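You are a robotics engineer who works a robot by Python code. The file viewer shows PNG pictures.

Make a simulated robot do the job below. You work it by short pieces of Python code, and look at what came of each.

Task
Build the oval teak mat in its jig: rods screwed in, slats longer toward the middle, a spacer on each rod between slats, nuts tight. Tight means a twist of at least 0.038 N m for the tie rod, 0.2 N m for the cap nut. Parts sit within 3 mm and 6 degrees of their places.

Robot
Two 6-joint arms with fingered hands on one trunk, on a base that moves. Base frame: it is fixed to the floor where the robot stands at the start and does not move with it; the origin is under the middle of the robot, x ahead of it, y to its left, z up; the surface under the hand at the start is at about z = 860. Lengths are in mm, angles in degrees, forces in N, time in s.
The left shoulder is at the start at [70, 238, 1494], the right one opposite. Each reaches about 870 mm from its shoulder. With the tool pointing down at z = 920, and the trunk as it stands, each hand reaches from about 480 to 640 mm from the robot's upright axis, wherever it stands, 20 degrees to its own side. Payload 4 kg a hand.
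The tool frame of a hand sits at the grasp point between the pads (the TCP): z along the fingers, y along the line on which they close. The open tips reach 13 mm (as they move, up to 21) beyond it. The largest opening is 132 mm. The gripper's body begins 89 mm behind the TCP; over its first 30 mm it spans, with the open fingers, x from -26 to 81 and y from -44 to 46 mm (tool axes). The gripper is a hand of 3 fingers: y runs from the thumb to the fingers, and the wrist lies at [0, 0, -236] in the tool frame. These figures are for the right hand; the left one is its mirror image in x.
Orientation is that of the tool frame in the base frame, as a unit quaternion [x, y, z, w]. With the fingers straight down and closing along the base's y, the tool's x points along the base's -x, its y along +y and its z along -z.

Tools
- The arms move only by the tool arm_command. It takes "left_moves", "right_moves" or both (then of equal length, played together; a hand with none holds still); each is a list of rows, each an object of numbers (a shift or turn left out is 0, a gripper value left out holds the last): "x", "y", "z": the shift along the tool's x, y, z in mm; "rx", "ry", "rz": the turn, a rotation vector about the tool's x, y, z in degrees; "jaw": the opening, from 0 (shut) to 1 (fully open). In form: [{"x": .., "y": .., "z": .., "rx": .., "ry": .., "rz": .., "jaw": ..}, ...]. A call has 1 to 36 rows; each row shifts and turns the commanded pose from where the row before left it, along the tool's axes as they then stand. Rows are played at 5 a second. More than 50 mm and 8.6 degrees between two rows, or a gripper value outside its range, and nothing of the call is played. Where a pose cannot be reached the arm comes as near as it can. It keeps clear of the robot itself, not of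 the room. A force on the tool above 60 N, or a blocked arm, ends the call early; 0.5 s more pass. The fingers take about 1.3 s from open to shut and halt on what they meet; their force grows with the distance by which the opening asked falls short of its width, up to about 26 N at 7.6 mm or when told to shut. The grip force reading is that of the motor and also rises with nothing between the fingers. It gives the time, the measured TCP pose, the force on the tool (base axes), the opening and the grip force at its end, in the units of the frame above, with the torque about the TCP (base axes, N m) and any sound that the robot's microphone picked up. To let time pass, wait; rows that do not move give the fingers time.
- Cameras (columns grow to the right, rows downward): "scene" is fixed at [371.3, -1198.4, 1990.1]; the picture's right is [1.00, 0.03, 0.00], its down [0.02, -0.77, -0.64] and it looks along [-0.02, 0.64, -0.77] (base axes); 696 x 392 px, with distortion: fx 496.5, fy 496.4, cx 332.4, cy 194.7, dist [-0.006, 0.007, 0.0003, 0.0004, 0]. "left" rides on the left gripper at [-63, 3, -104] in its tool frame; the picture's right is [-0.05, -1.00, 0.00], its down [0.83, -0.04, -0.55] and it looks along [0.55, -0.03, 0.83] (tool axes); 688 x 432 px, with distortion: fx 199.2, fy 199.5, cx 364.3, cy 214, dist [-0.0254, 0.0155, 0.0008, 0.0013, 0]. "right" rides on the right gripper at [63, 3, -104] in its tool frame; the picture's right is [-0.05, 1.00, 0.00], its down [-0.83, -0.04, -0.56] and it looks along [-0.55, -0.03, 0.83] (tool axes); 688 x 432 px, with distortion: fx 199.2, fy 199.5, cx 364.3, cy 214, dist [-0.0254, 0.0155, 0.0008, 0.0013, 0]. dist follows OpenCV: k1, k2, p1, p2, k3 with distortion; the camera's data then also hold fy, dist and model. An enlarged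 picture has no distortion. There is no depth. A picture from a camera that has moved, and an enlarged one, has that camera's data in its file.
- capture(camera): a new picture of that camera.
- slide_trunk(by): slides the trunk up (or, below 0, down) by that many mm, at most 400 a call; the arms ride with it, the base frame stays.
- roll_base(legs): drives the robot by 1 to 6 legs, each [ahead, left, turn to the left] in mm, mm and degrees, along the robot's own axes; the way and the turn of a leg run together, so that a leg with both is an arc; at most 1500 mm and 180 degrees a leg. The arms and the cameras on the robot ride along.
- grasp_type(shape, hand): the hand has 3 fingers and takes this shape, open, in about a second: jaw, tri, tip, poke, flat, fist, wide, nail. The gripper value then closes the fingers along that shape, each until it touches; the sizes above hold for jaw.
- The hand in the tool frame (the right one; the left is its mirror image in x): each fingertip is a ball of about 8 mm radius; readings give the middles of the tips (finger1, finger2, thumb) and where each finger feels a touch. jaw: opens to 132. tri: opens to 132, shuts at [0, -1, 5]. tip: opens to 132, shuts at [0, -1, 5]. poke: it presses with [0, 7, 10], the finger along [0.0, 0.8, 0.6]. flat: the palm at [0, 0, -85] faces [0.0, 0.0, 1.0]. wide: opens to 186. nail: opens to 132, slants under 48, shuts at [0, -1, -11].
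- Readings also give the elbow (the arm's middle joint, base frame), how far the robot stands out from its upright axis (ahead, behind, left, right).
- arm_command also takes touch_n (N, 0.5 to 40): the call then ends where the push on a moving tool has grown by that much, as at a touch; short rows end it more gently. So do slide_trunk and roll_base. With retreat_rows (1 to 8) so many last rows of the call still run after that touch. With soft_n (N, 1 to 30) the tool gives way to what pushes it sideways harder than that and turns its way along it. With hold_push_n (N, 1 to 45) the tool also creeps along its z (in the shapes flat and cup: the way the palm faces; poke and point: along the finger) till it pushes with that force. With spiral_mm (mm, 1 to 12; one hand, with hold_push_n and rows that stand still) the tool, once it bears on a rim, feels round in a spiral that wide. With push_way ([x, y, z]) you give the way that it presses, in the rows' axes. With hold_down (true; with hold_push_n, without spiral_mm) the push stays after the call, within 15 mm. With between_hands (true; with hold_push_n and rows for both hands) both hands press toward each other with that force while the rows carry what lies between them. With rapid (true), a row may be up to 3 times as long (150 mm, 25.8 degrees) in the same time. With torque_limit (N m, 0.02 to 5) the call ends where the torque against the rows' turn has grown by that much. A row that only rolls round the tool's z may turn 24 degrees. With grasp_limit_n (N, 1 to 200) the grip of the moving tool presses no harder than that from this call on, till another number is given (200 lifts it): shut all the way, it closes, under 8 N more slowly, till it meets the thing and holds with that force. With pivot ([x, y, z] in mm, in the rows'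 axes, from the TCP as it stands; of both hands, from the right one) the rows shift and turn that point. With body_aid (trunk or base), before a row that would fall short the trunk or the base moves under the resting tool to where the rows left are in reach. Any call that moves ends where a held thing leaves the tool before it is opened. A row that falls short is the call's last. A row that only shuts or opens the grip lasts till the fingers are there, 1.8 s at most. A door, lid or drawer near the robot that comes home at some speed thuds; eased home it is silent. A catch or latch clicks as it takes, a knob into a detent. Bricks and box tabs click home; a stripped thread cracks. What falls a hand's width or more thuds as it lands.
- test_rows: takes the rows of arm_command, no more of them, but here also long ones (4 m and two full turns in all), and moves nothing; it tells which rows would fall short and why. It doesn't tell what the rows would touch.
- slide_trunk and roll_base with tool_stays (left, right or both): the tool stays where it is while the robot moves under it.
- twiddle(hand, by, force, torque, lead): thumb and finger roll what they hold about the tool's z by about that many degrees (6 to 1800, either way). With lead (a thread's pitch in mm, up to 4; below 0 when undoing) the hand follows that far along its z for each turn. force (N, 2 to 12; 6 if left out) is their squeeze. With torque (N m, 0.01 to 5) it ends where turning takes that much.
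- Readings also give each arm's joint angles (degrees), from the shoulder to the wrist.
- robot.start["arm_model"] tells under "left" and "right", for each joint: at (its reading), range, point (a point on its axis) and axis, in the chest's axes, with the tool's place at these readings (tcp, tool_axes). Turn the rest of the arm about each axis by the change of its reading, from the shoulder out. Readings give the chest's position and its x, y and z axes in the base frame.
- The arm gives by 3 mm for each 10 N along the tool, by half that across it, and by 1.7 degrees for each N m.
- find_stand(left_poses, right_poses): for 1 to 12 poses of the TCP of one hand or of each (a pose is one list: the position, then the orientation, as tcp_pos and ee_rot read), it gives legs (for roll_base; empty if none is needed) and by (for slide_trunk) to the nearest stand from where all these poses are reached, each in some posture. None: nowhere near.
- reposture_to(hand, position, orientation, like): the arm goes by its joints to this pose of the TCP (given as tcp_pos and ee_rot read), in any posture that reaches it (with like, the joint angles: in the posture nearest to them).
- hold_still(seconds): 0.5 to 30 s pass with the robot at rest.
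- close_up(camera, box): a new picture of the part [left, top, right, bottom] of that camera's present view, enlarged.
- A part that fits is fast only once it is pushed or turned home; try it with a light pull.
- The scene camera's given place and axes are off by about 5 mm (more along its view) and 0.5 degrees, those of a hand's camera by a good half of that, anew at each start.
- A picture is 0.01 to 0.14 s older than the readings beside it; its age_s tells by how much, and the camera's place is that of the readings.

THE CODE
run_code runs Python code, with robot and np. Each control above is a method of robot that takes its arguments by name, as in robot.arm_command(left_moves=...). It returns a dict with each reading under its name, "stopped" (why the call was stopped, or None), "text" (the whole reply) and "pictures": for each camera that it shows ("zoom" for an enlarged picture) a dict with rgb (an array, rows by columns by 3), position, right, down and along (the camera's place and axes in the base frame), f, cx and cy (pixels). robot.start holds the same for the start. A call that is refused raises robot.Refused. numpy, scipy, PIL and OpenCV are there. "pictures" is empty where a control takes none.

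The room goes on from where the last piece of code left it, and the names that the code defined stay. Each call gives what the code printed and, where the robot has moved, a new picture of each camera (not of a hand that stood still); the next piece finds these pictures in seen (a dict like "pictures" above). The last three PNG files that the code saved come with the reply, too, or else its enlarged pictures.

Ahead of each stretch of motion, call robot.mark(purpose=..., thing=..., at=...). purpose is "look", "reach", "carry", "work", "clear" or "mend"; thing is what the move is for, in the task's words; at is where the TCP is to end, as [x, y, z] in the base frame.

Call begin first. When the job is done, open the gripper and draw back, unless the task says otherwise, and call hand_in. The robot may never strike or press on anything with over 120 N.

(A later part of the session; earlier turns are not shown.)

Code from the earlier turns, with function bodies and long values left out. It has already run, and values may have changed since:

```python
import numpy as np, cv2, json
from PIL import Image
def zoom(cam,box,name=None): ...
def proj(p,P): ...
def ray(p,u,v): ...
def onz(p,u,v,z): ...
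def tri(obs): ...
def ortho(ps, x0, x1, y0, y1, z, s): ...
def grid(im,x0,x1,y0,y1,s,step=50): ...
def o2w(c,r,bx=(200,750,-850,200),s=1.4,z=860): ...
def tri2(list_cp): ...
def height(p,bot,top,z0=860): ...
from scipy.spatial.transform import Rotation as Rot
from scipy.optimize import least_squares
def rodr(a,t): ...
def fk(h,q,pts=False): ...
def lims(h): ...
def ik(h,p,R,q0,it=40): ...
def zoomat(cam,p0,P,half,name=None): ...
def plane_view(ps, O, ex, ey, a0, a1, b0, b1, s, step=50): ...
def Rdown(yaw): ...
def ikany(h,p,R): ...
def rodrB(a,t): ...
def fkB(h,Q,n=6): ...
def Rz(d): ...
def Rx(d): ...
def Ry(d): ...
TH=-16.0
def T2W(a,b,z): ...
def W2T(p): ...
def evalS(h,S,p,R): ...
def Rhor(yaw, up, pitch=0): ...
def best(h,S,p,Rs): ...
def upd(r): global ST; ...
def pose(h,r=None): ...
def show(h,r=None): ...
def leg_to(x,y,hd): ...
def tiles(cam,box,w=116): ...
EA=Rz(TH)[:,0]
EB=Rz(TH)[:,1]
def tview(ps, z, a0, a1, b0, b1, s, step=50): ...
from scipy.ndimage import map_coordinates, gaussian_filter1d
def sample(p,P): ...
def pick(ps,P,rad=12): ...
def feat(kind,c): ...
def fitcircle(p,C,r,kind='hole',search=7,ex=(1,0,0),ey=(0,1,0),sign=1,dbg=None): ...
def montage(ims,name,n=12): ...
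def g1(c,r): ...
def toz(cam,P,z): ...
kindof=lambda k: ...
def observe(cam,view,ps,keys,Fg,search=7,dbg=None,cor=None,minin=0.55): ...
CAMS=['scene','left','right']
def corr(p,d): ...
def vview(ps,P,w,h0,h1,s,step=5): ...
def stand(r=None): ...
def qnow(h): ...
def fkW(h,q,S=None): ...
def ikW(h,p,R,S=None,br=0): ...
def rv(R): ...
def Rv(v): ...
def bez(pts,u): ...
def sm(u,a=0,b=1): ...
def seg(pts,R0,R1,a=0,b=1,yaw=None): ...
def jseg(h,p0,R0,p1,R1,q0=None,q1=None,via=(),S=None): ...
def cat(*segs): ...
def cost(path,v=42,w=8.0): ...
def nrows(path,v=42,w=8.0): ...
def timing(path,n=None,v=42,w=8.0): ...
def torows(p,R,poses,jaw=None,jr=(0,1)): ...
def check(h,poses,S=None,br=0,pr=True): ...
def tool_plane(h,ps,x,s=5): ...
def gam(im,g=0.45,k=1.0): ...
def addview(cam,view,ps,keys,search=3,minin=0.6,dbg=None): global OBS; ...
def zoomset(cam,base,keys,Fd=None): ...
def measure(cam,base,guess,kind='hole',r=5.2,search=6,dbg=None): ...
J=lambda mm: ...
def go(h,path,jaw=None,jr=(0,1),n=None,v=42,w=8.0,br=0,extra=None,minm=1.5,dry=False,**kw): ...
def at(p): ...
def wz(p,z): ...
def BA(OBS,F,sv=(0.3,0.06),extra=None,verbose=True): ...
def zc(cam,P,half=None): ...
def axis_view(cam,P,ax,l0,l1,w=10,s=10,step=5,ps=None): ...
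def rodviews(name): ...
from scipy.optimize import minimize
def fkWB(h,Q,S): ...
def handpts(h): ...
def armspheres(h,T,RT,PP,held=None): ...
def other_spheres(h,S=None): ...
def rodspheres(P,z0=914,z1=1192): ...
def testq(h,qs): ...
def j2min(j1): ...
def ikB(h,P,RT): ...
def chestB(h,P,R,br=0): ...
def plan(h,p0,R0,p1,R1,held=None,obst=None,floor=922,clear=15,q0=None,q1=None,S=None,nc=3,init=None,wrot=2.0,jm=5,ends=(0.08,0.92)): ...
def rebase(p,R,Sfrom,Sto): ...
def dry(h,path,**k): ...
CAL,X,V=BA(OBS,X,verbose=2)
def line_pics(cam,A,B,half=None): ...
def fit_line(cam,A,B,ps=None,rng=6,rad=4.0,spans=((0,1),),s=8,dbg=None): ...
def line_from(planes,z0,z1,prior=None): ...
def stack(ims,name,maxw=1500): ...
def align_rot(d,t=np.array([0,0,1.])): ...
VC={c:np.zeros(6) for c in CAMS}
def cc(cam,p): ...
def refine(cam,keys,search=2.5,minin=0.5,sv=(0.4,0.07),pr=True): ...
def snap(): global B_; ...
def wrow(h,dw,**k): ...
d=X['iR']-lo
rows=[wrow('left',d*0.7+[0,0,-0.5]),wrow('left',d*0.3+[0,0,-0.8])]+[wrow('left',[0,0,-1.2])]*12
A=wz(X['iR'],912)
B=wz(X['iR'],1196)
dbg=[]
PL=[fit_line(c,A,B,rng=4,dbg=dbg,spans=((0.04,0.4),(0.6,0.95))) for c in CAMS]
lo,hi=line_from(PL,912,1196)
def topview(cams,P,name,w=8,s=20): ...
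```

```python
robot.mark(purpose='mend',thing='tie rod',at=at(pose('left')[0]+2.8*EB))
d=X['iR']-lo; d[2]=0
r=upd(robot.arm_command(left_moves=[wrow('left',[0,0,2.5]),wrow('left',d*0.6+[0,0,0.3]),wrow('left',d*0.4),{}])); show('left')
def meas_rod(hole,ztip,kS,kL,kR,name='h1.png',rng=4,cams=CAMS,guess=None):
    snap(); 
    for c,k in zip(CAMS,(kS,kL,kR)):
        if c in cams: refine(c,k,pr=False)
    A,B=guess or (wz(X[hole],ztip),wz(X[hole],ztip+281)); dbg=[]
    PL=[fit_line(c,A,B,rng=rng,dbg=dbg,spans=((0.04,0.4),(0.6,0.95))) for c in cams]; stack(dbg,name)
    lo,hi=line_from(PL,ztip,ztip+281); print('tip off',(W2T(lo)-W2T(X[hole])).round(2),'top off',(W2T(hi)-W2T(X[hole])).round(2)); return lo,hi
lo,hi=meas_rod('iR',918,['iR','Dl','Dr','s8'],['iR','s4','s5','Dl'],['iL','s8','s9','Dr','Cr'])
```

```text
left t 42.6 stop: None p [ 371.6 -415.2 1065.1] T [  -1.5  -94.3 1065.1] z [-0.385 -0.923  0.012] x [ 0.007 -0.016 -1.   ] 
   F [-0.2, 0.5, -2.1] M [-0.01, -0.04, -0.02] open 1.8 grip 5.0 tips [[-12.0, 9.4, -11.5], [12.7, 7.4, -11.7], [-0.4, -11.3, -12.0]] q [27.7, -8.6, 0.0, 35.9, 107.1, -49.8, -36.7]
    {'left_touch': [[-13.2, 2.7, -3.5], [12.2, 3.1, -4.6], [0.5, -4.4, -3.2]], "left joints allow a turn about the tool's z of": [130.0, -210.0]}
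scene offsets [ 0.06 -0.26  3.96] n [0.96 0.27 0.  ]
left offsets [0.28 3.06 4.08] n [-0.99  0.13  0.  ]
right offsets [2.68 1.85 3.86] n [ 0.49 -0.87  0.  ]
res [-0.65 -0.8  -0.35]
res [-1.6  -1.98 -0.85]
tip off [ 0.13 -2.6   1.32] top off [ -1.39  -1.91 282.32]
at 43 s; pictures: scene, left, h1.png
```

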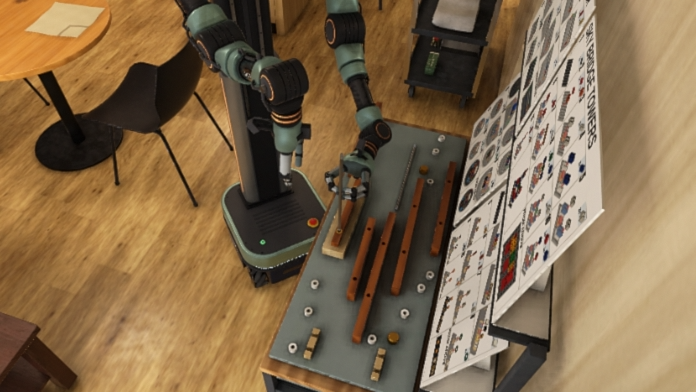

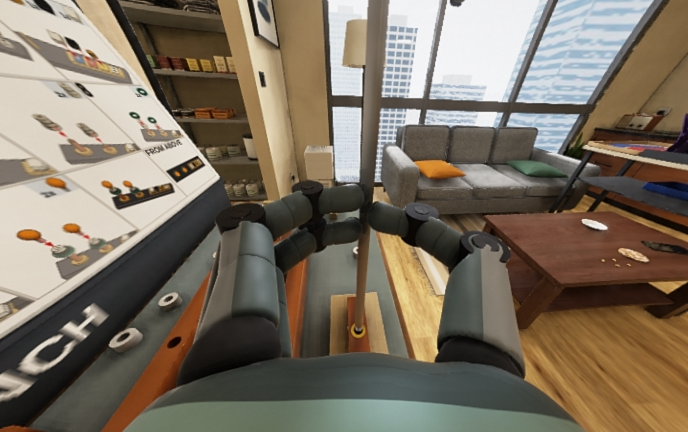

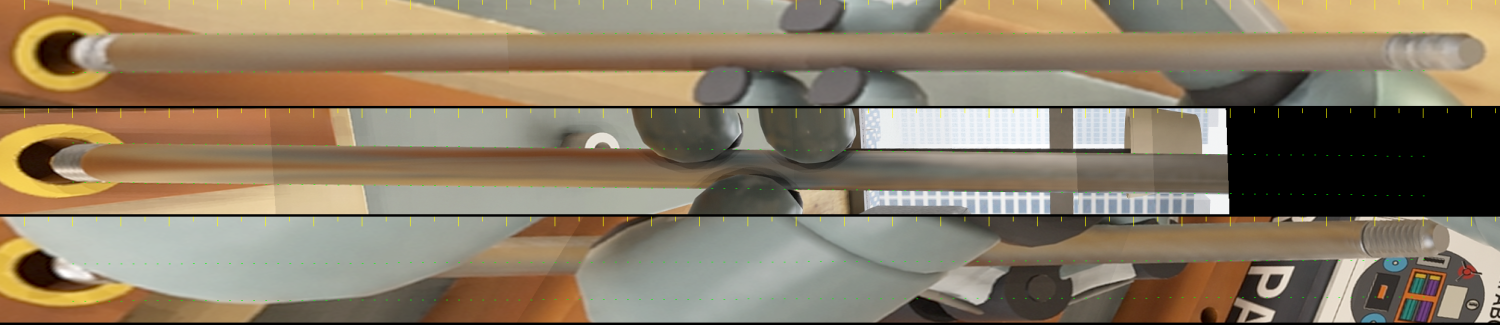

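```python
KR=(['iR','Dl','Dr','s8'],['iR','s4','s5','Dl'],['iL','s8','s9','Dr','Cr'])
lo,hi=meas_rod('iR',920,*KR,guess=(wz(X['iR'],920),wz(X['iR']-3*EA+4*EB,1201)),rng=4)
Image.fromarray(np.hstack([zc(c,X['iR']+[0,0,4],30)['rgb'][:390,150:550] for c in CAMS])).save('h2.png')
```

```text
scene offsets [-0.02  1.55  3.97] n [0.96 0.28 0.01]
left offsets [ 0.32 -0.47  4.03] n [-0.99  0.16 -0.01]
right offsets [-0.8  -1.59  4.  ] n [ 0.53 -0.85  0.02]
res [0.02 0.02 0.01]
res [-0.02 -0.03 -0.01]
tip off [-0.22  0.79  3.32] top off [ -2.11   6.46 284.32]
at 43 s; pictures: h1.png, h2.png
```

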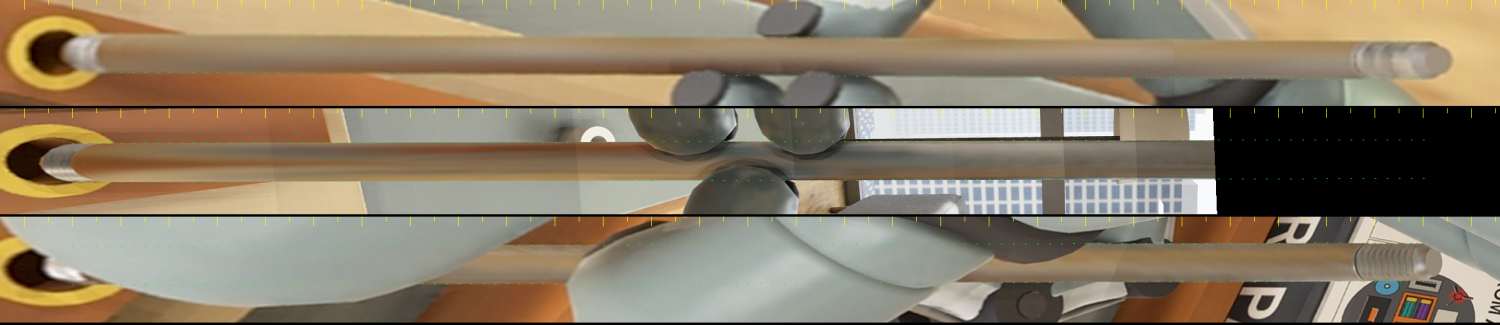

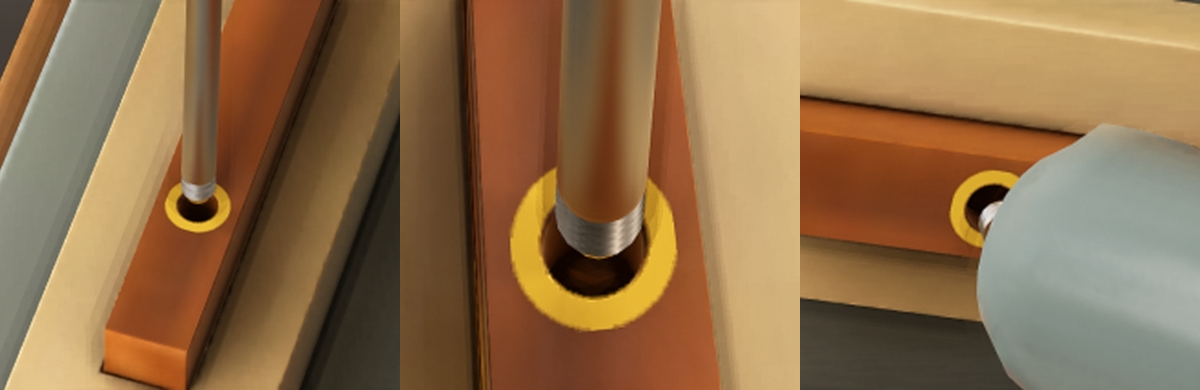

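```python
robot.mark(purpose='carry',thing='tie rod',at=at(pose('left')[0]-[0,0,9]))
r=upd(robot.arm_command(left_moves=[wrow('left',[0,0,-1.3])]*3)); show('left')
lo,hi=meas_rod('iR',917,*KR,guess=(lo-[0,0,3],hi-[0,0,3]),rng=4)
Image.fromarray(np.hstack([zc(c,X['iR']+[0,0,4],30)['rgb'][:390,150:550] for c in CAMS])).save('h2.png')
```

```text
left t 43.6 stop: None p [ 374.  -415.1 1059.5] T [   0.8  -93.5 1059.5] z [-0.384 -0.923  0.014] x [ 0.007 -0.018 -1.   ] 
   F [0.7, 0.2, -0.3] M [-0.01, 0.02, 0.01] open 1.8 grip 5.5 tips [[-12.0, 9.4, -11.5], [12.7, 7.4, -11.7], [-0.4, -11.3, -12.0]] q [29.0, -8.5, 0.0, 32.6, 109.0, -50.4, -39.1]
    {'left_touch': [[-13.1, 4.0, -4.0], [10.8, 2.8, -4.4], [1.1, -3.1, -4.2]], "left joints allow a turn about the tool's z of": [130.0, -210.0]}
scene offsets [-0.46  0.01  3.97] n [0.96 0.28 0.  ]
left offsets [ 0.17 -0.15  3.96] n [-0.99  0.15 -0.01]
right offsets [0.37 0.38 4.06] n [ 0.54 -0.84  0.02]
res [0.01 0.01 0.01]
res [-0.01 -0.01 -0.01]
tip off [-0.51  0.16  0.32] top off [ -2.     6.09 281.32]
at 44 s; pictures: scene, left, h1.png, h2.png
```

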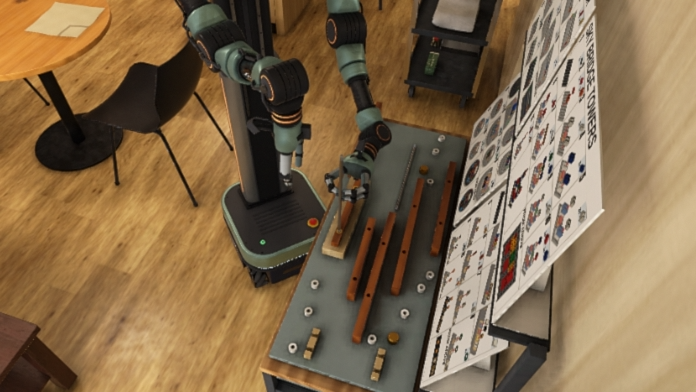

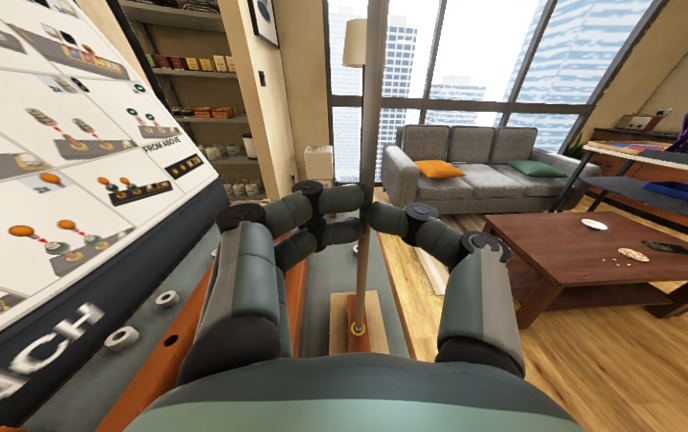

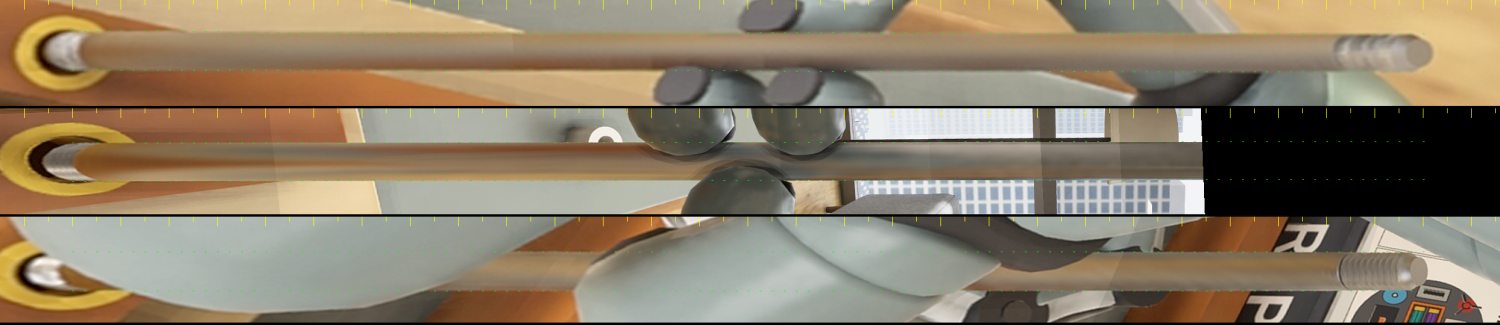

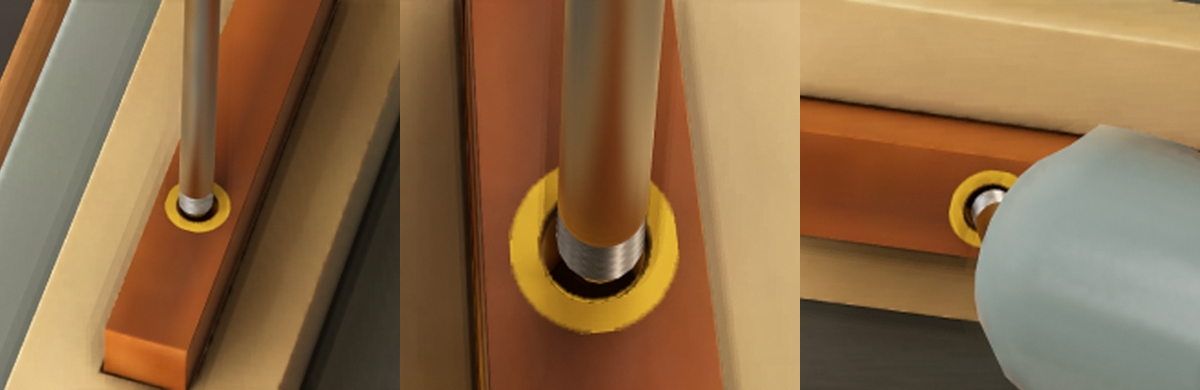

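```python
p,R=pose('left'); d=(hi-lo)/np.linalg.norm(hi-lo); tip=p+R@[144.5,0,-5]; w=rv(align_rot(d)); ps=[]
for i in range(12):
    f=np.clip((i-0.0)/3,0,1); Q=Rv(w*f); ps.append((tip+Q@(p-tip)+[0,0,-1.1*(i+1)]+0.3*EA*f,Q@R))
r=upd(robot.arm_command(left_moves=torows(p,R,ps),touch_n=2.0)); show('left')
lo,hi=meas_rod('iR',910,*KR,rng=6)
topview(['scene','right'],hi,'h2.png')
```

```text
left t 45.1 stop: stopped in row 5 (left hand): the force on the tool changed by as much as was asked; the commanded pose now lies on the row's line, as far along as the tool got p [ 372.5 -418.7 1056.3] T [   0.4  -97.4 1056.3] z [-0.388 -0.922  0.001] x [ 0.004 -0.003 -1.   ] 
   F [-0.3, -0.7, -0.4] M [-0.01, 0.04, -0.01] open 1.9 grip 5.0 tips [[-12.0, 9.4, -11.5], [11.8, 9.5, -10.2], [-0.4, -9.6, -11.8]] q [30.6, -8.6, 0.0, 30.1, 109.2, -50.1, -39.5]
    {'left_touch': [[-15.7, 3.2, -4.0], [9.5, 3.1, -4.5], [2.3, -4.6, -4.3]], "left joints allow a turn about the tool's z of": [130.0, -210.0], 'stopped in row 5 (left hand)': "the force on the tool changed by as much as was asked; the commanded pose now lies on the row's line, as far along as the tool got"}
scene offsets [0.13 0.85 3.98] n [0.96 0.27 0.  ]
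left offsets [-0.15 -0.6   4.  ] n [-0.99  0.16  0.  ]
right offsets [0.07 0.29 4.05] n [ 0.49 -0.87  0.  ]
res [0.01 0.01 0.  ]
res [-0.09 -0.12 -0.05]
tip off [ 0.15 -0.01 -6.68] top off [  0.75   0.15 274.32]
at 45 s; pictures: scene, left, h1.png, h2.png
```

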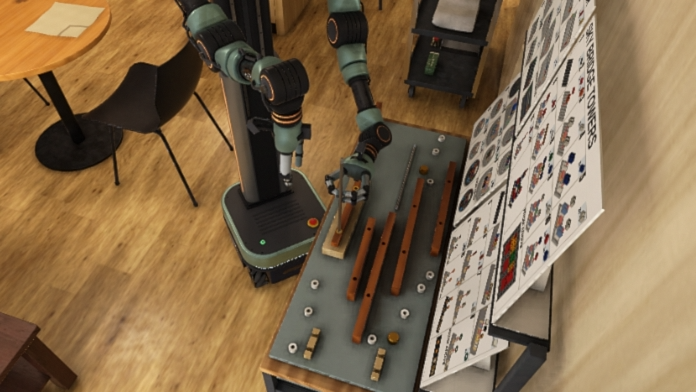

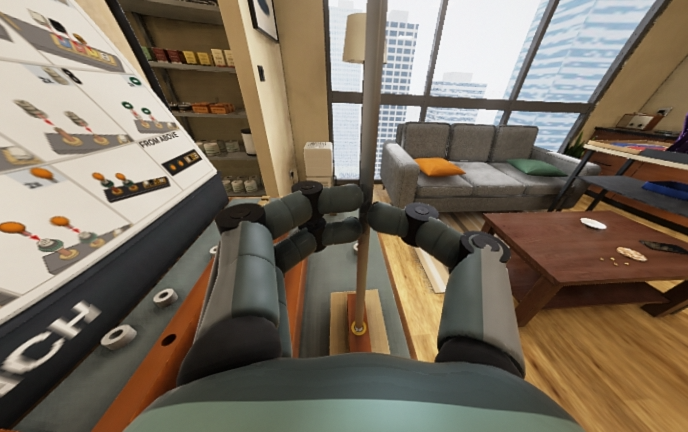

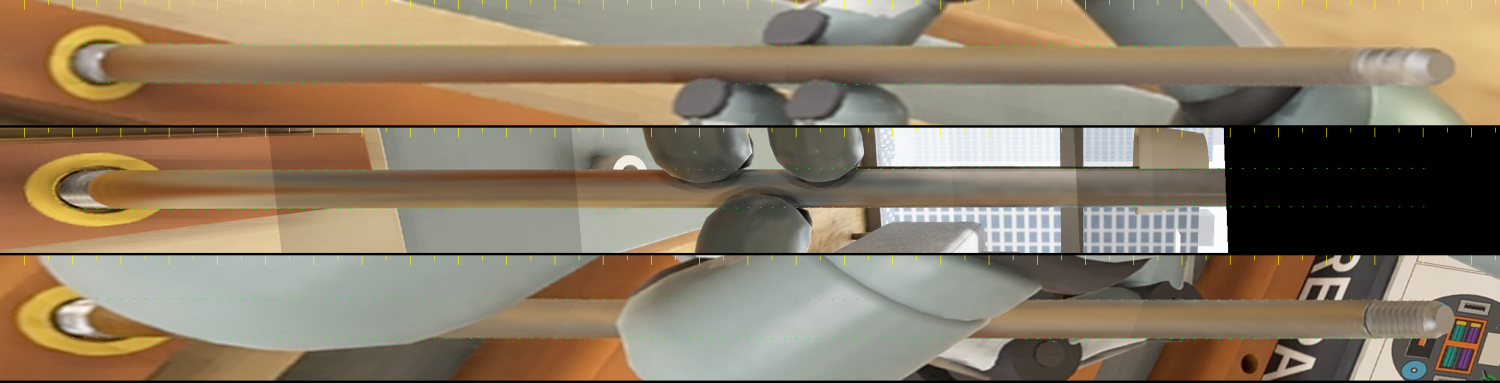

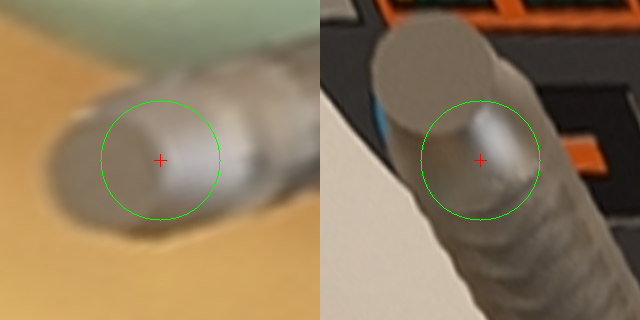

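```python
p,R=pose('right'); PV=np.array([6.0,-0.5,4.7]); Rg=Rdown(207); OFF=1.2*EA+0.3*EB
G_=wz(hi,1183)-Rg@PV-OFF; print(ikW('right',G_,Rg))
path=seg([p,wz(G_+Rg[:,0]*60,1192),G_+Rg[:,0]*25,G_],R,Rg,0,0.7)
if dry('right',path,v=22,w=6):
    robot.mark(purpose='reach',thing='tie rod',at=at(G_))
    go('right',path,jaw=18,jr=(0.6,1),v=22,w=6)
    zoom('right',[290,140,450,240],'h1.png')
```

```text
(array([  67.18394945,  -20.0713097 ,   30.12211734,   -7.63345016,  -98.59639345, -160.71170555]), np.float64(1.9494898219031853))
every row is in reach
right 10 rows; min margin 1.9 at 9 [  67.  -20.   30.   -8.  -99. -161.] max joint step 4.8 end [  67.  -20.   30.   -8.  -99. -161.]
right t 48.2 stop: None p [ 380.2 -414.5 1186.7] T [   6.6  -91.2 1186.7] z [-0.002 -0.    -1.   ] x [-0.893 -0.449  0.002] 
   F [-0.1, -0.2, -0.6] M [-0.04, -0.03, -0.03] open 17.0 grip 0.3 tips [[12.6, 17.0, 4.9], [-11.6, 16.9, 4.7], [-0.4, -20.0, 3.9]] q [67.7, -19.9, 0.0, 29.6, -7.6, -98.4, -160.6]
    {'left_touch': [[-15.7, 3.7, -4.0], [10.1, 3.0, -4.3], [2.7, -5.5, -4.2]], "right joints allow a turn about the tool's z of": [330.0, -10.0]}
   err [ 1.5 -2.4 -1. ] [-0.06  0.1  -0.29]
at 48 s; pictures: scene, right, left, h1.png
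```

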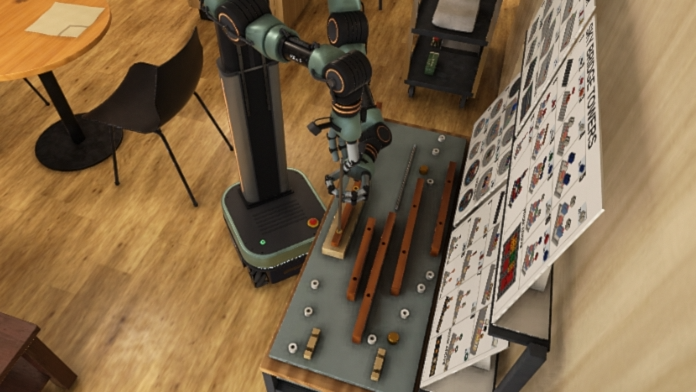

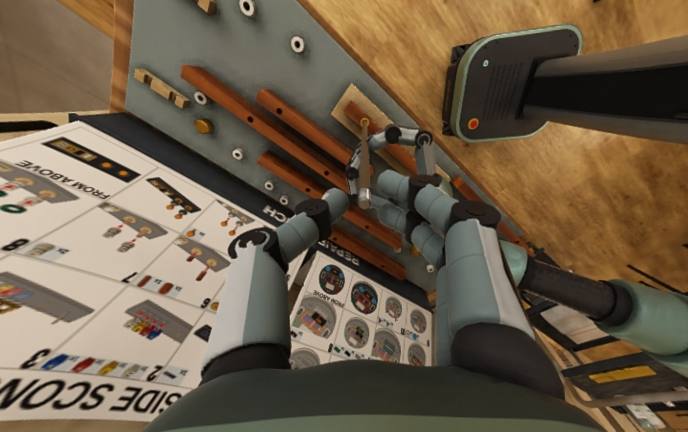

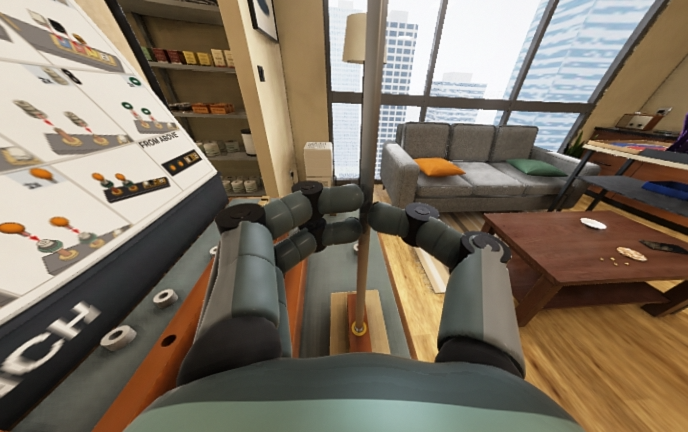

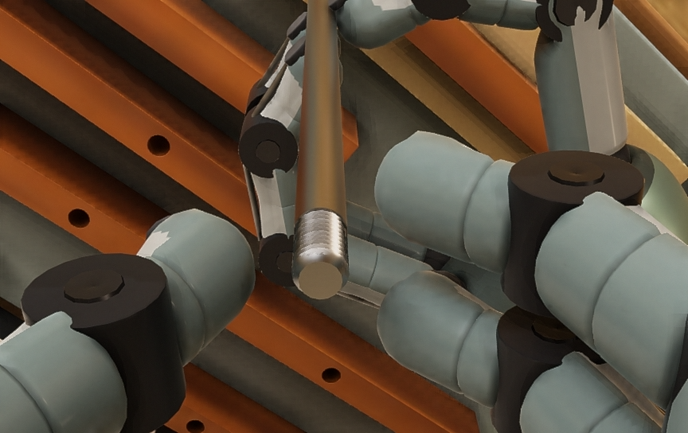

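```python
def camRT(p): return np.array(p['position'],float),np.column_stack([p['right'],p['down'],p['along']])
def truepose(h):
    p,R=pose(h); c0,R0_=camRT(corr(B_[h],CAL[h])); c1_,R1_=camRT(cc(h,B_[h])); D=R1_@np.linalg.inv(R0_)
    return D@(p-c0)+c1_,Rot.from_matrix(D@R).as_matrix()
snap(); refine('right',['iR','s8','s9','Dr','Cr','Br','s6','s7','s4']); refine('scene',['Dl','Dr','s8'])
pt,Rt=truepose('right'); print(W2T(pt),Rt[:,2].round(4))
def rodtop(cam,guess,dbg=None,search=3):
    p=zc(cam,guess); best=None
    for sg in(1,-1):
        o=fitcircle_any(p,guess,3.0,search,dbg); return o
def fitcircle_any(p,C,r,search=3,dbg=None,arc=None,ex=(1,0,0),ey=(0,1,0)):
    """circle by colour-gradient magnitude, any polarity"""
    C=np.asarray(C,float); ex=np.asarray(ex,float); ey=np.asarray(ey,float); s=16; w=r+search+2; im=plane_view([p],C,ex,ey,-w,w,-w,w,s,0); f=cv2.GaussianBlur(im.astype('f4'),(0,0),1.5)
    gx=np.gradient(f,axis=1); gy=np.gradient(f,axis=0); th=np.linspace(0,2*np.pi,90,endpoint=False)
    if arc is not None: th=th[arc(th)]
    co,si=np.cos(th),np.sin(th)
    def sc(x,y,rr):
        u=(x+rr*co+w)*s-.5; v=(y+rr*si+w)*s-.5
        d=np.stack([map_coordinates(gx[...,k],[v,u],order=1)*co+map_coordinates(gy[...,k],[v,u],order=1)*si for k in range(3)],-1)
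        return np.sqrt(np.linalg.norm(d,axis=1)).mean()
    g=np.arange(-search,search+.01,0.2); b=max((sc(x,y,r),x,y) for x in g for y in g); z0=np.array([b[1],b[2],r])
    z=minimize(lambda z:-sc(*z),z0,method='Nelder-Mead',options=dict(xatol=.005,initial_simplex=z0+np.vstack([np.zeros(3),0.08*np.eye(3)]))).x
    if dbg is not None:
        im=im.copy()
        for t in th[::3]: cv2.circle(im,(int((z[0]+z[2]*np.cos(t)+w)*s),int((z[1]+z[2]*np.sin(t)+w)*s)),0,(0,255,0),-1)
        dbg.append(cv2.resize(im,(256,256)) if im.shape[0]!=256 else im)
    return C+z[0]*ex+z[1]*ey,z[2],sc(*z)
dbg=[]; o=fitcircle_any(zc('right',wz(hi,1194.1)),wz(hi,1194.1),3.0,3,dbg); print(W2T(o[0]),o[1:],'in tool',Rt.T@(o[0]-pt),'prev',Rt.T@(wz(hi,1194.1)-pt)); stack(dbg,'h1.png')
```

```text
right [('iR', [0.9, -0.4]), ('s8', [0.7, 0.2]), ('Dr', [0.6, 0.1]), ('Cr', [0.6, 0.1]), ('Br', [0.6, -0.0]), ('s6', [0.5, 0.2]), ('s7', [0.5, 0.3]), ('s4', [0.6, -0.1])] -> [ 0.58  0.15 -0.63  0.05 -0.   -0.  ] res 3.1
scene [('Dl', [-0.0, -0.1]), ('Dr', [0.0, 0.1]), ('s8', [0.0, 0.0])] -> [-0.03  0.04 -0.11  0.    0.   -0.  ] res 0.5
[   5.98114882  -90.98401526 1187.24254661] [-0.0028 -0.0009 -1.    ]
[   2.76971394  -93.30223018 1194.1       ] (np.float64(2.98878242513982), np.float64(3.5257477670302313)) in tool [ 3.95207235  0.47782831 -6.84579473] prev [ 4.12441679  1.04757985 -6.84505268]
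at 48 s; pictures: h1.png
```

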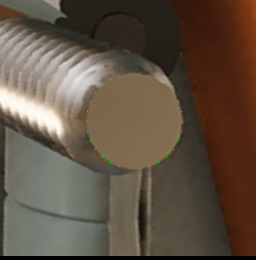

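```python
robot.mark(purpose='reach',thing='tie rod',at=at(G_))
r=upd(robot.arm_command(right_moves=[{'x':-1.2,'y':0.9},{'x':-0.8,'y':0.6},{'jaw':0.0},{},{}],grasp_limit_n=9)); show('right')
zoom('right',[310,150,425,222],'h1.png');
```

```text
right t 50.2 stop: None p [ 380.6 -410.8 1186.4] T [   6.   -87.5 1186.4] z [-0.004  0.001 -1.   ] x [-0.893 -0.449  0.003] 
   F [1.2, -0.5, 0.6] M [0.0, -0.01, -0.02] open 0.2 grip 4.8 tips [[12.0, 9.5, 5.0], [-12.0, 5.0, 4.0], [0.0, -7.6, 3.4]] q [67.4, -20.3, 0.0, 30.2, -7.9, -98.8, -160.5]
    {'left_mean force': [-0.77, 0.99, 0.57], 'left_touch': [[-15.7, 2.6, -4.9], [10.1, 3.0, -4.0], [0.7, -4.3, -4.1]], 'right_mean force': [0.42, -0.53, 0.12], 'right_touch': [[8.6, 2.4, 5.7], None, [4.2, -3.4, 3.5]], "right joints allow a turn about the tool's z of": [330.0, -10.0]}
at 50 s; pictures: scene, right, h1.png
```

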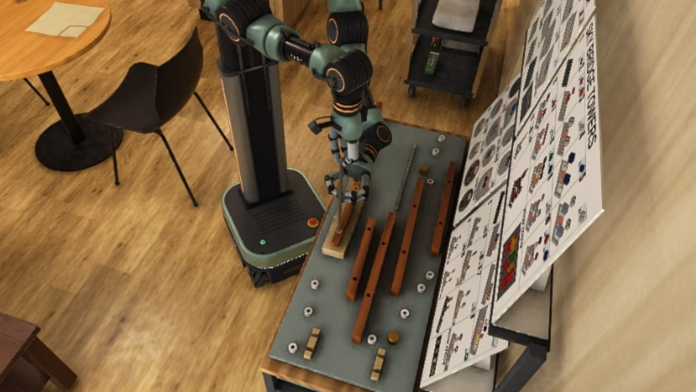

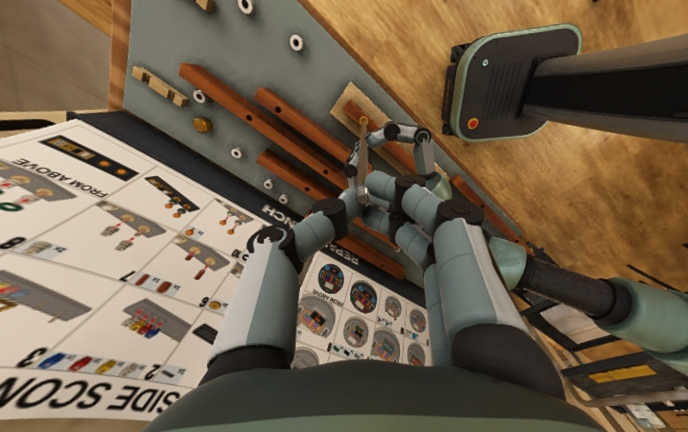

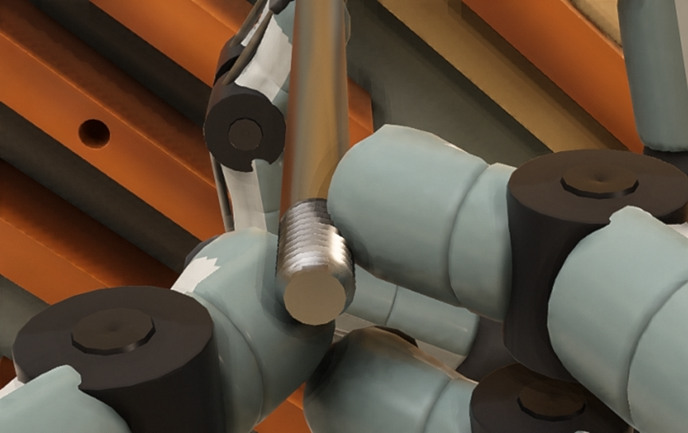

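```python
def top_in_tool(guess,keys,pr=True,dbg=None):
    snap(); refine('right',keys,pr=False); pt,Rt=truepose('right')
    o=fitcircle_any(zc('right',guess),guess,3.0,3,dbg); v=Rt.T@(o[0]-pt)
    if pr: print('top',(W2T(o[0])).round(2),'r',round(o[1],2),'score',round(o[2],1),'in tool',v.round(2))
    return o[0],v
KT=['iR','iL','s8','s9','Dr','Cr','Br','s6','s7','s4','Dl','Cl','Bl','Al','Ar','s3','s2']
top,v=top_in_tool(wz(hi,1194.1),KT)
robot.mark(purpose='work',thing='tie rod',at=at(G_))
r=upd(robot.arm_command(left_moves=[{'jaw':J(14)}])); show('left'); print(r['right_force'],r['right_mean force'] if 'right_mean force' in r else '')
piv=[round(float(v[0]),2),round(float(v[1]),2),0.0]
rows=[{'rz':10}]+[{'rz':20}]*15+[{'rz':10}]
print(robot.test_rows(right_moves=rows)['text'].split('\n')[0])
r=upd(robot.arm_command(right_moves=rows,pivot=piv,hold_push_n=1.5,torque_limit=0.06)); show('right')
```

```text
top [   1.64  -93.45 1194.1 ] r 2.99 score 3.4 in tool [ 7.37 -1.67 -6.92]
left t 51.3 stop: None p [ 374.8 -420.3 1057.5] T [   3.   -98.3 1057.5] z [-0.386 -0.922  0.001] x [ 0.004 -0.003 -1.   ] 
   F [0.2, -0.8, 0.9] M [0.04, 0.0, -0.03] open 13.1 grip 0.0 tips [[-12.4, 13.8, -11.6], [12.5, 14.7, -11.3], [0.0, -15.2, -12.5]] q [30.9, -8.6, 0.0, 29.6, 109.4, -50.2, -39.8]
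    {'left_mean force': [-0.43, 0.78, 0.23], 'right_mean force': [0.15, 0.07, 0.25], 'right_touch': [[8.7, 2.9, 6.1], None, [5.2, -3.4, 4.4]], "left joints allow a turn about the tool's z of": [130.0, -210.0]}
[-0.1, 0.3, 0.4] [0.15, 0.07, 0.25]
every row is in reach
Traceback (most recent call last):
  File "code56", line 14, in <module>
    r=upd(robot.arm_command(right_moves=rows,pivot=piv,hold_push_n=1.5,torque_limit=0.06)); show('right')
          ~~~~~~~~~~~~~~~~~^^^^^^^^^^^^^^^^^^^^^^^^^^^^^^^^^^^^^^^^^^^^^^^^^^^^^^^^^^^^^^
Refused: row 2 steps farther than a row can; nothing moved
at 51 s; pictures: scene, left, 597_zoom.png, 598_zoom.png, 599_zoom.png
```

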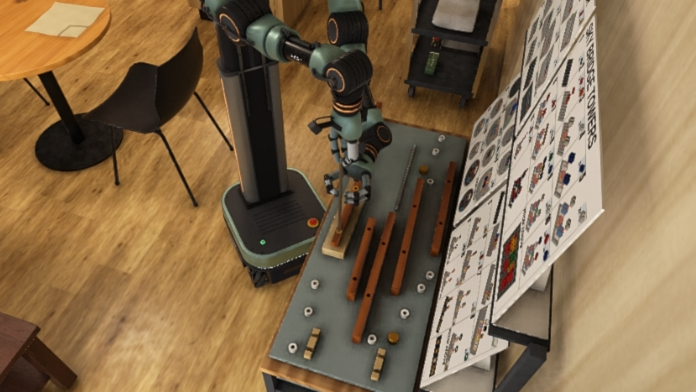

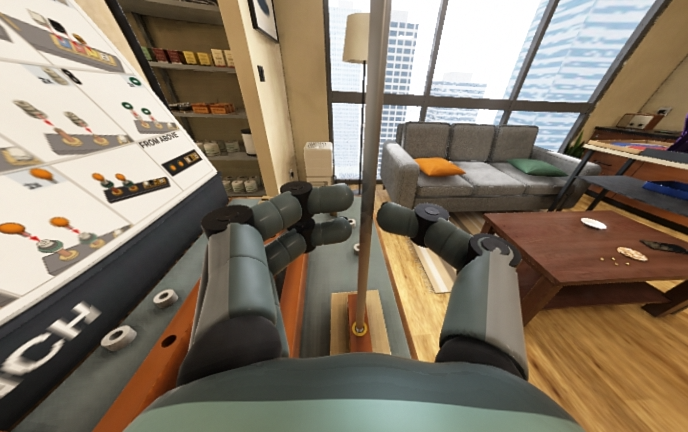

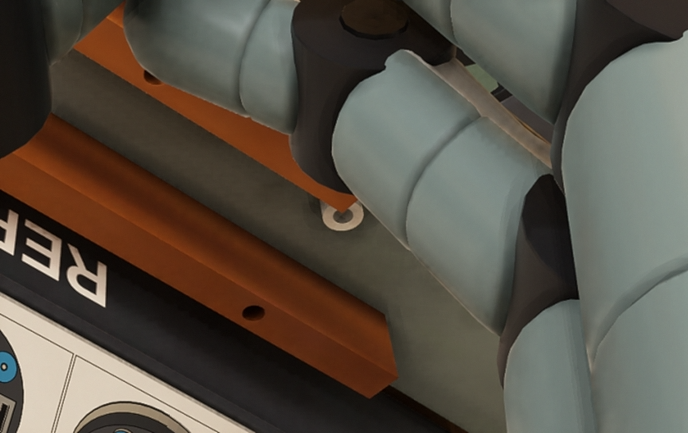

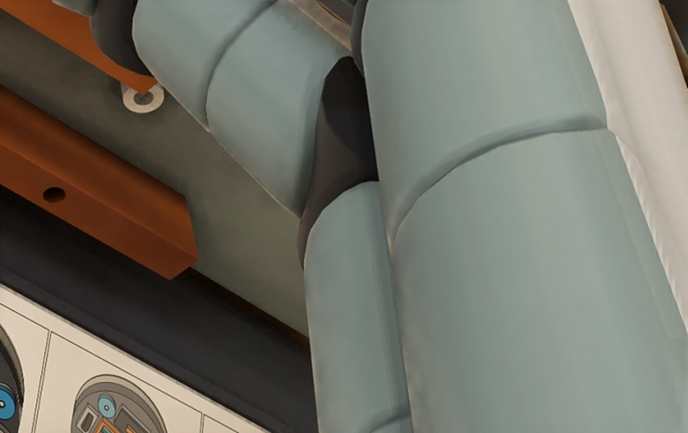

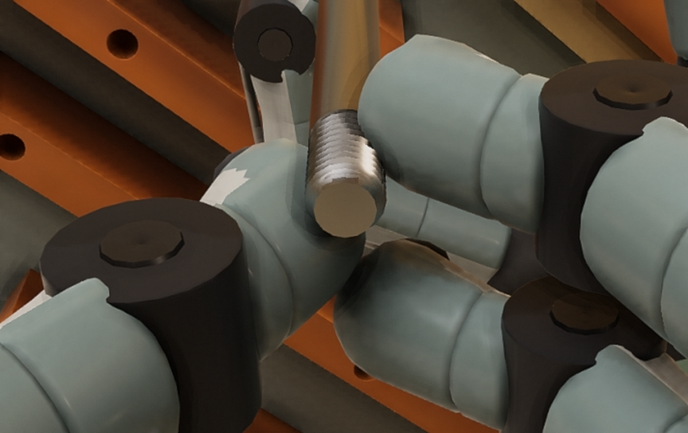

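```python
def roll_rows(total,step):
    n=int(np.ceil(abs(total)/step+0.8)); w=np.ones(n); w[0]=w[-1]=0.6; w*=total/w.sum(); return [{'rz':round(float(a),3)} for a in w]
for step in(14,12,10):
    try:
        r=upd(robot.arm_command(right_moves=roll_rows(320,step),pivot=piv,hold_push_n=1.5,torque_limit=0.06)); break
    except robot.Refused as e: print(step,e)
print(step); show('right')
```

```text
14
right t 56.7 stop: None p [ 376.  -407.9 1186. ] T [   0.7  -86.  1186. ] z [-0.002 -0.001 -1.   ] x [-0.392 -0.92   0.002] 
   F [0.2, 1.0, -0.1] M [0.07, 0.0, -0.03] open 0.2 grip 9.2 tips [[11.8, 9.3, 5.4], [-12.2, 2.5, 4.2], [0.1, -5.3, 4.1]] q [64.4, -20.5, 0.0, 35.7, -9.0, -101.3, 158.7]
    {'right_touch': [[10.2, 3.7, 6.5], None, [2.6, -1.5, 3.7]], "right joints allow a turn about the tool's z of": [10.0, -330.0]}
at 57 s; pictures: scene, right
```

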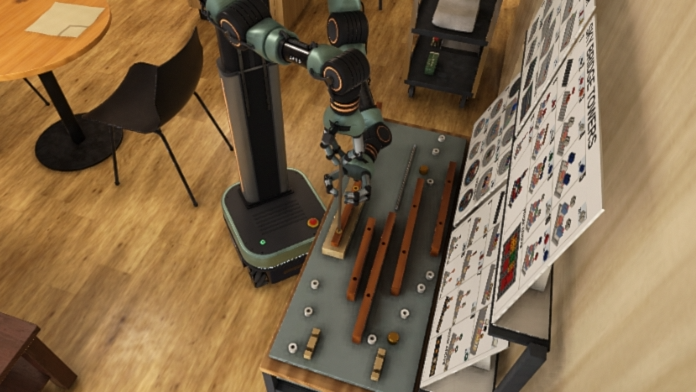

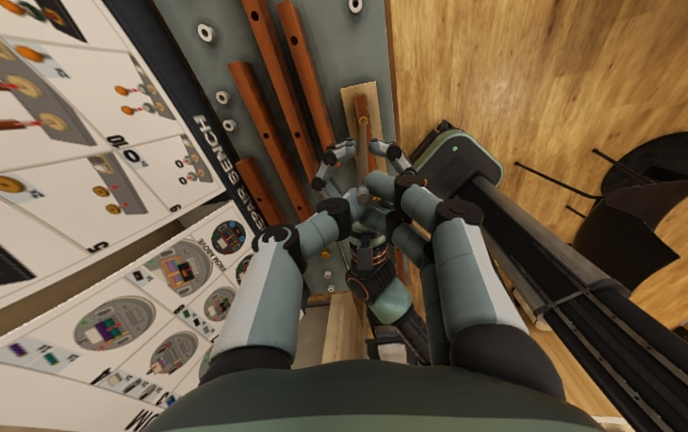

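```python
def top3d(guess,cams=('scene','right'),keys={'scene':['Dl','Dr','s8'],'right':KT,'left':KT},name='h1.png',new=True):
    if new: snap()
    rays=[]; dbg=[]
    for c in cams:
        refine(c,keys[c],pr=False); p=zc(c,guess); o=fitcircle_any(p,guess,3.0,3,dbg); rays.append((p['position'],o[0]))
    P,e=tri2(rays); stack([np.hstack(dbg)],name); print('top3d',W2T(P).round(2),np.round(e,2)); return P
top=top3d(wz(X['iR'],1193.5)); pt,Rt=truepose('right'); print(Rt.T@(top-pt))
Image.fromarray(np.hstack([zc('left',X['iR']+[0,0,4],30)['rgb'][:390,150:550],zc('right',top)['rgb'][:390,100:600],zc('scene',top)['rgb'][:390,150:550]])).save('h2.png')
```

```text
top3d [   0.6   -94.87 1193.7 ] [0.19 0.19]
[ 9.15773741 -1.26755061 -7.12635658]
at 57 s; pictures: h1.png, h2.png
```

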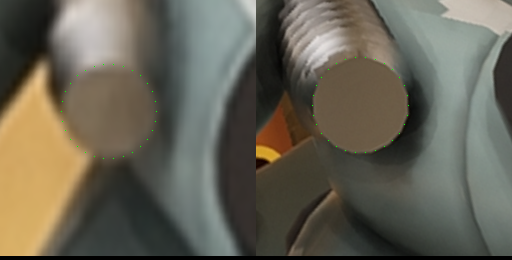

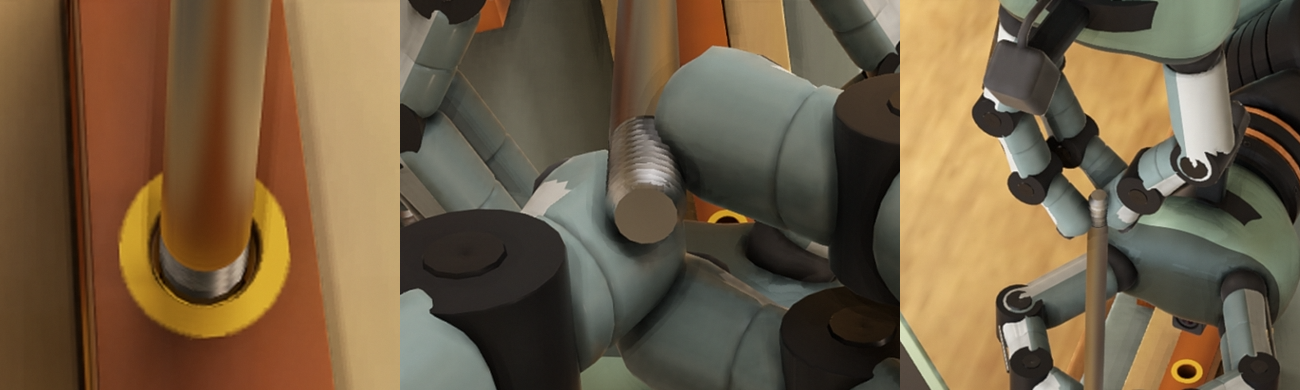

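```python
def shoulder_view(cam,hole,name=None):
    P=X[hole]; p=zc(cam,P+[0,0,4]); im,n=axis_view(cam,P,[0,0,1.],-16,16,10,20,2,ps=[p]); return im
refine('left',['iR','s4','s5','Dl'])
lo,hi=meas_rod('iR',910,KR[0],KR[1],KT,rng=4)
def top_on_axis(lo,hi,zg,cam='scene'):
    g=lo+(hi-lo)*(zg-lo[2])/(hi[2]-lo[2]); p=zc(cam,g); o=fitcircle_any(p,g,3.0,3); c=p['position']; d=o[0]-c; e=hi-lo
    t=np.linalg.lstsq(np.c_[d,-e],lo-c,rcond=None)[0]; return lo+e*t[1]
print(W2T(top_on_axis(lo,hi,1193.5)),W2T(top_on_axis(lo,hi,1193.5,'right')))
SH=[shoulder_view('left','iR')]; stack(SH,'h2.png')
```

```text
left [('iR', [-0.9, 0.5]), ('s4', [-1.9, 1.4]), ('s5', [-2.1, 1.8])] -> [-0.47 -0.2  -0.06  0.07 -0.03  0.18] res 1.0
scene offsets [ 0.05 -1.12  3.97] n [0.96 0.27 0.  ]
left offsets [-0.1   1.06  3.94] n [-0.99  0.16  0.  ]
right offsets [ 0.06 -0.69  4.12] n [ 0.98 -0.2   0.  ]
res [0.   0.02 0.02]
res [-0.01 -0.18 -0.18]
tip off [ 0.07 -0.05 -6.68] top off [ -1.    -0.61 274.32]
[   0.50625028  -93.76725157 1192.8918873 ] [   0.51138316  -93.76452566 1191.5388511 ]
at 57 s; pictures: h1.png, h2.png
```

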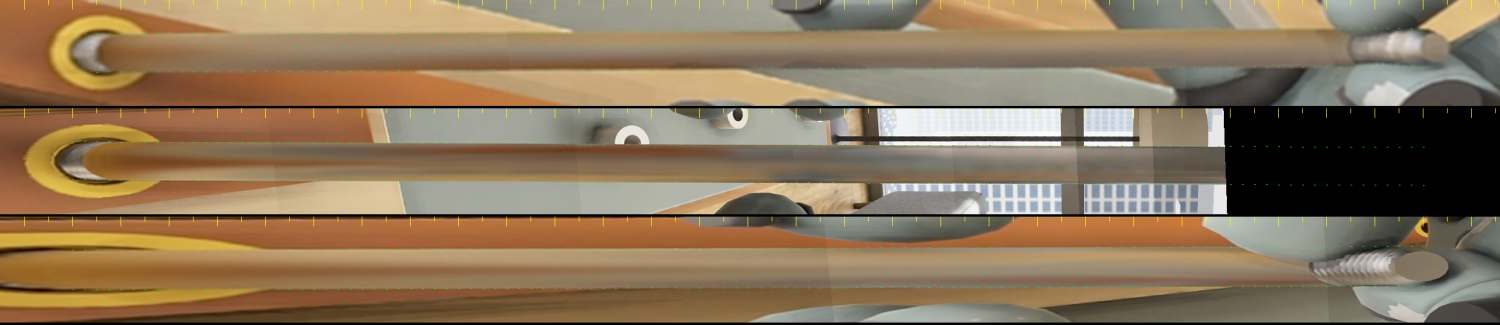

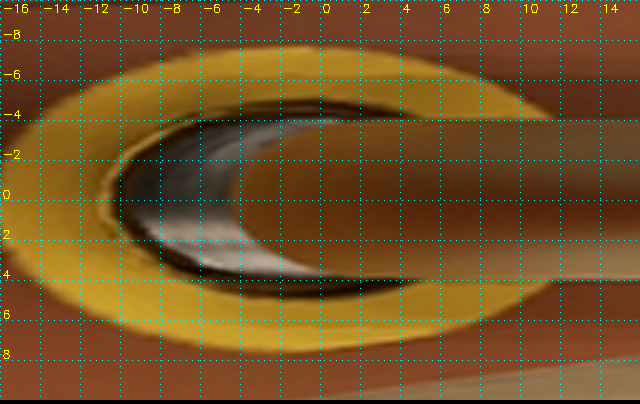

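```python
PG=np.array([5.4,1.0,4.7])
def back_rows(h,top,total,PGt=PG,depth=11.0,op=28,n=None,step=23.0):
    pt,Rt=truepose(h); R1=Rz(total)@Rdown(np.degrees(np.arctan2(Rt[1,0],Rt[0,0]))); p1=wz(top,top[2]-depth)-R1@PGt
    n=n or int(np.ceil(abs(total)/step+0.8)); w=np.ones(n); w[0]=w[-1]=0.6; u=np.cumsum(w)/w.sum()
    ps=[(pt+(p1-pt)*a,Rz(total*a)@Rt) for a in u]
    rows=torows(pt,Rt,ps)
    for r_ in rows: r_['rx']=r_['ry']=0.0
    return rows
axis_top=wz(X['iR'],1192.9)
rows=[{'jaw':J(28)}]+back_rows('right',axis_top,320); rows[-2]['jaw']=J(22); rows[-1]['jaw']=J(16)
r=upd(robot.arm_command(right_moves=rows)); show('right')
top,v=top_in_tool(axis_top,KT)
lo,hi=meas_rod('iR',910,KR[0],KR[1],KT,rng=4)
```

```text
right t 61.0 stop: None p [ 379.9 -415.2 1186. ] T [   6.5  -92.  1186. ] z [-0.005  0.003 -1.   ] x [-0.888 -0.46   0.003] 
   F [0.2, 0.0, -0.4] M [0.01, 0.0, 0.02] open 17.2 grip 0.0 tips [[11.4, 16.1, 4.9], [-12.1, 15.4, 6.0], [0.1, -16.6, 3.8]] q [68.5, -19.9, 0.0, 28.3, -7.4, -97.9, -161.0]
    {"right joints allow a turn about the tool's z of": [330.0, -10.0]}
top [   1.54  -93.   1192.9 ] r 2.98 score 3.0 in tool [ 4.92  3.22 -6.31]
scene offsets [0.12 0.29 3.96] n [0.96 0.27 0.  ]
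left offsets [-0.    0.    3.94] n [-0.99  0.16  0.  ]
right offsets [ 0.1  -0.11  4.02] n [ 0.67 -0.74  0.  ]
res [-0.05 -0.07 -0.04]
res [-0.06 -0.09 -0.04]
tip off [ 0.08 -0.01 -6.68] top off [  0.14   0.33 274.32]
at 61 s; pictures: scene, right, h1.png
```

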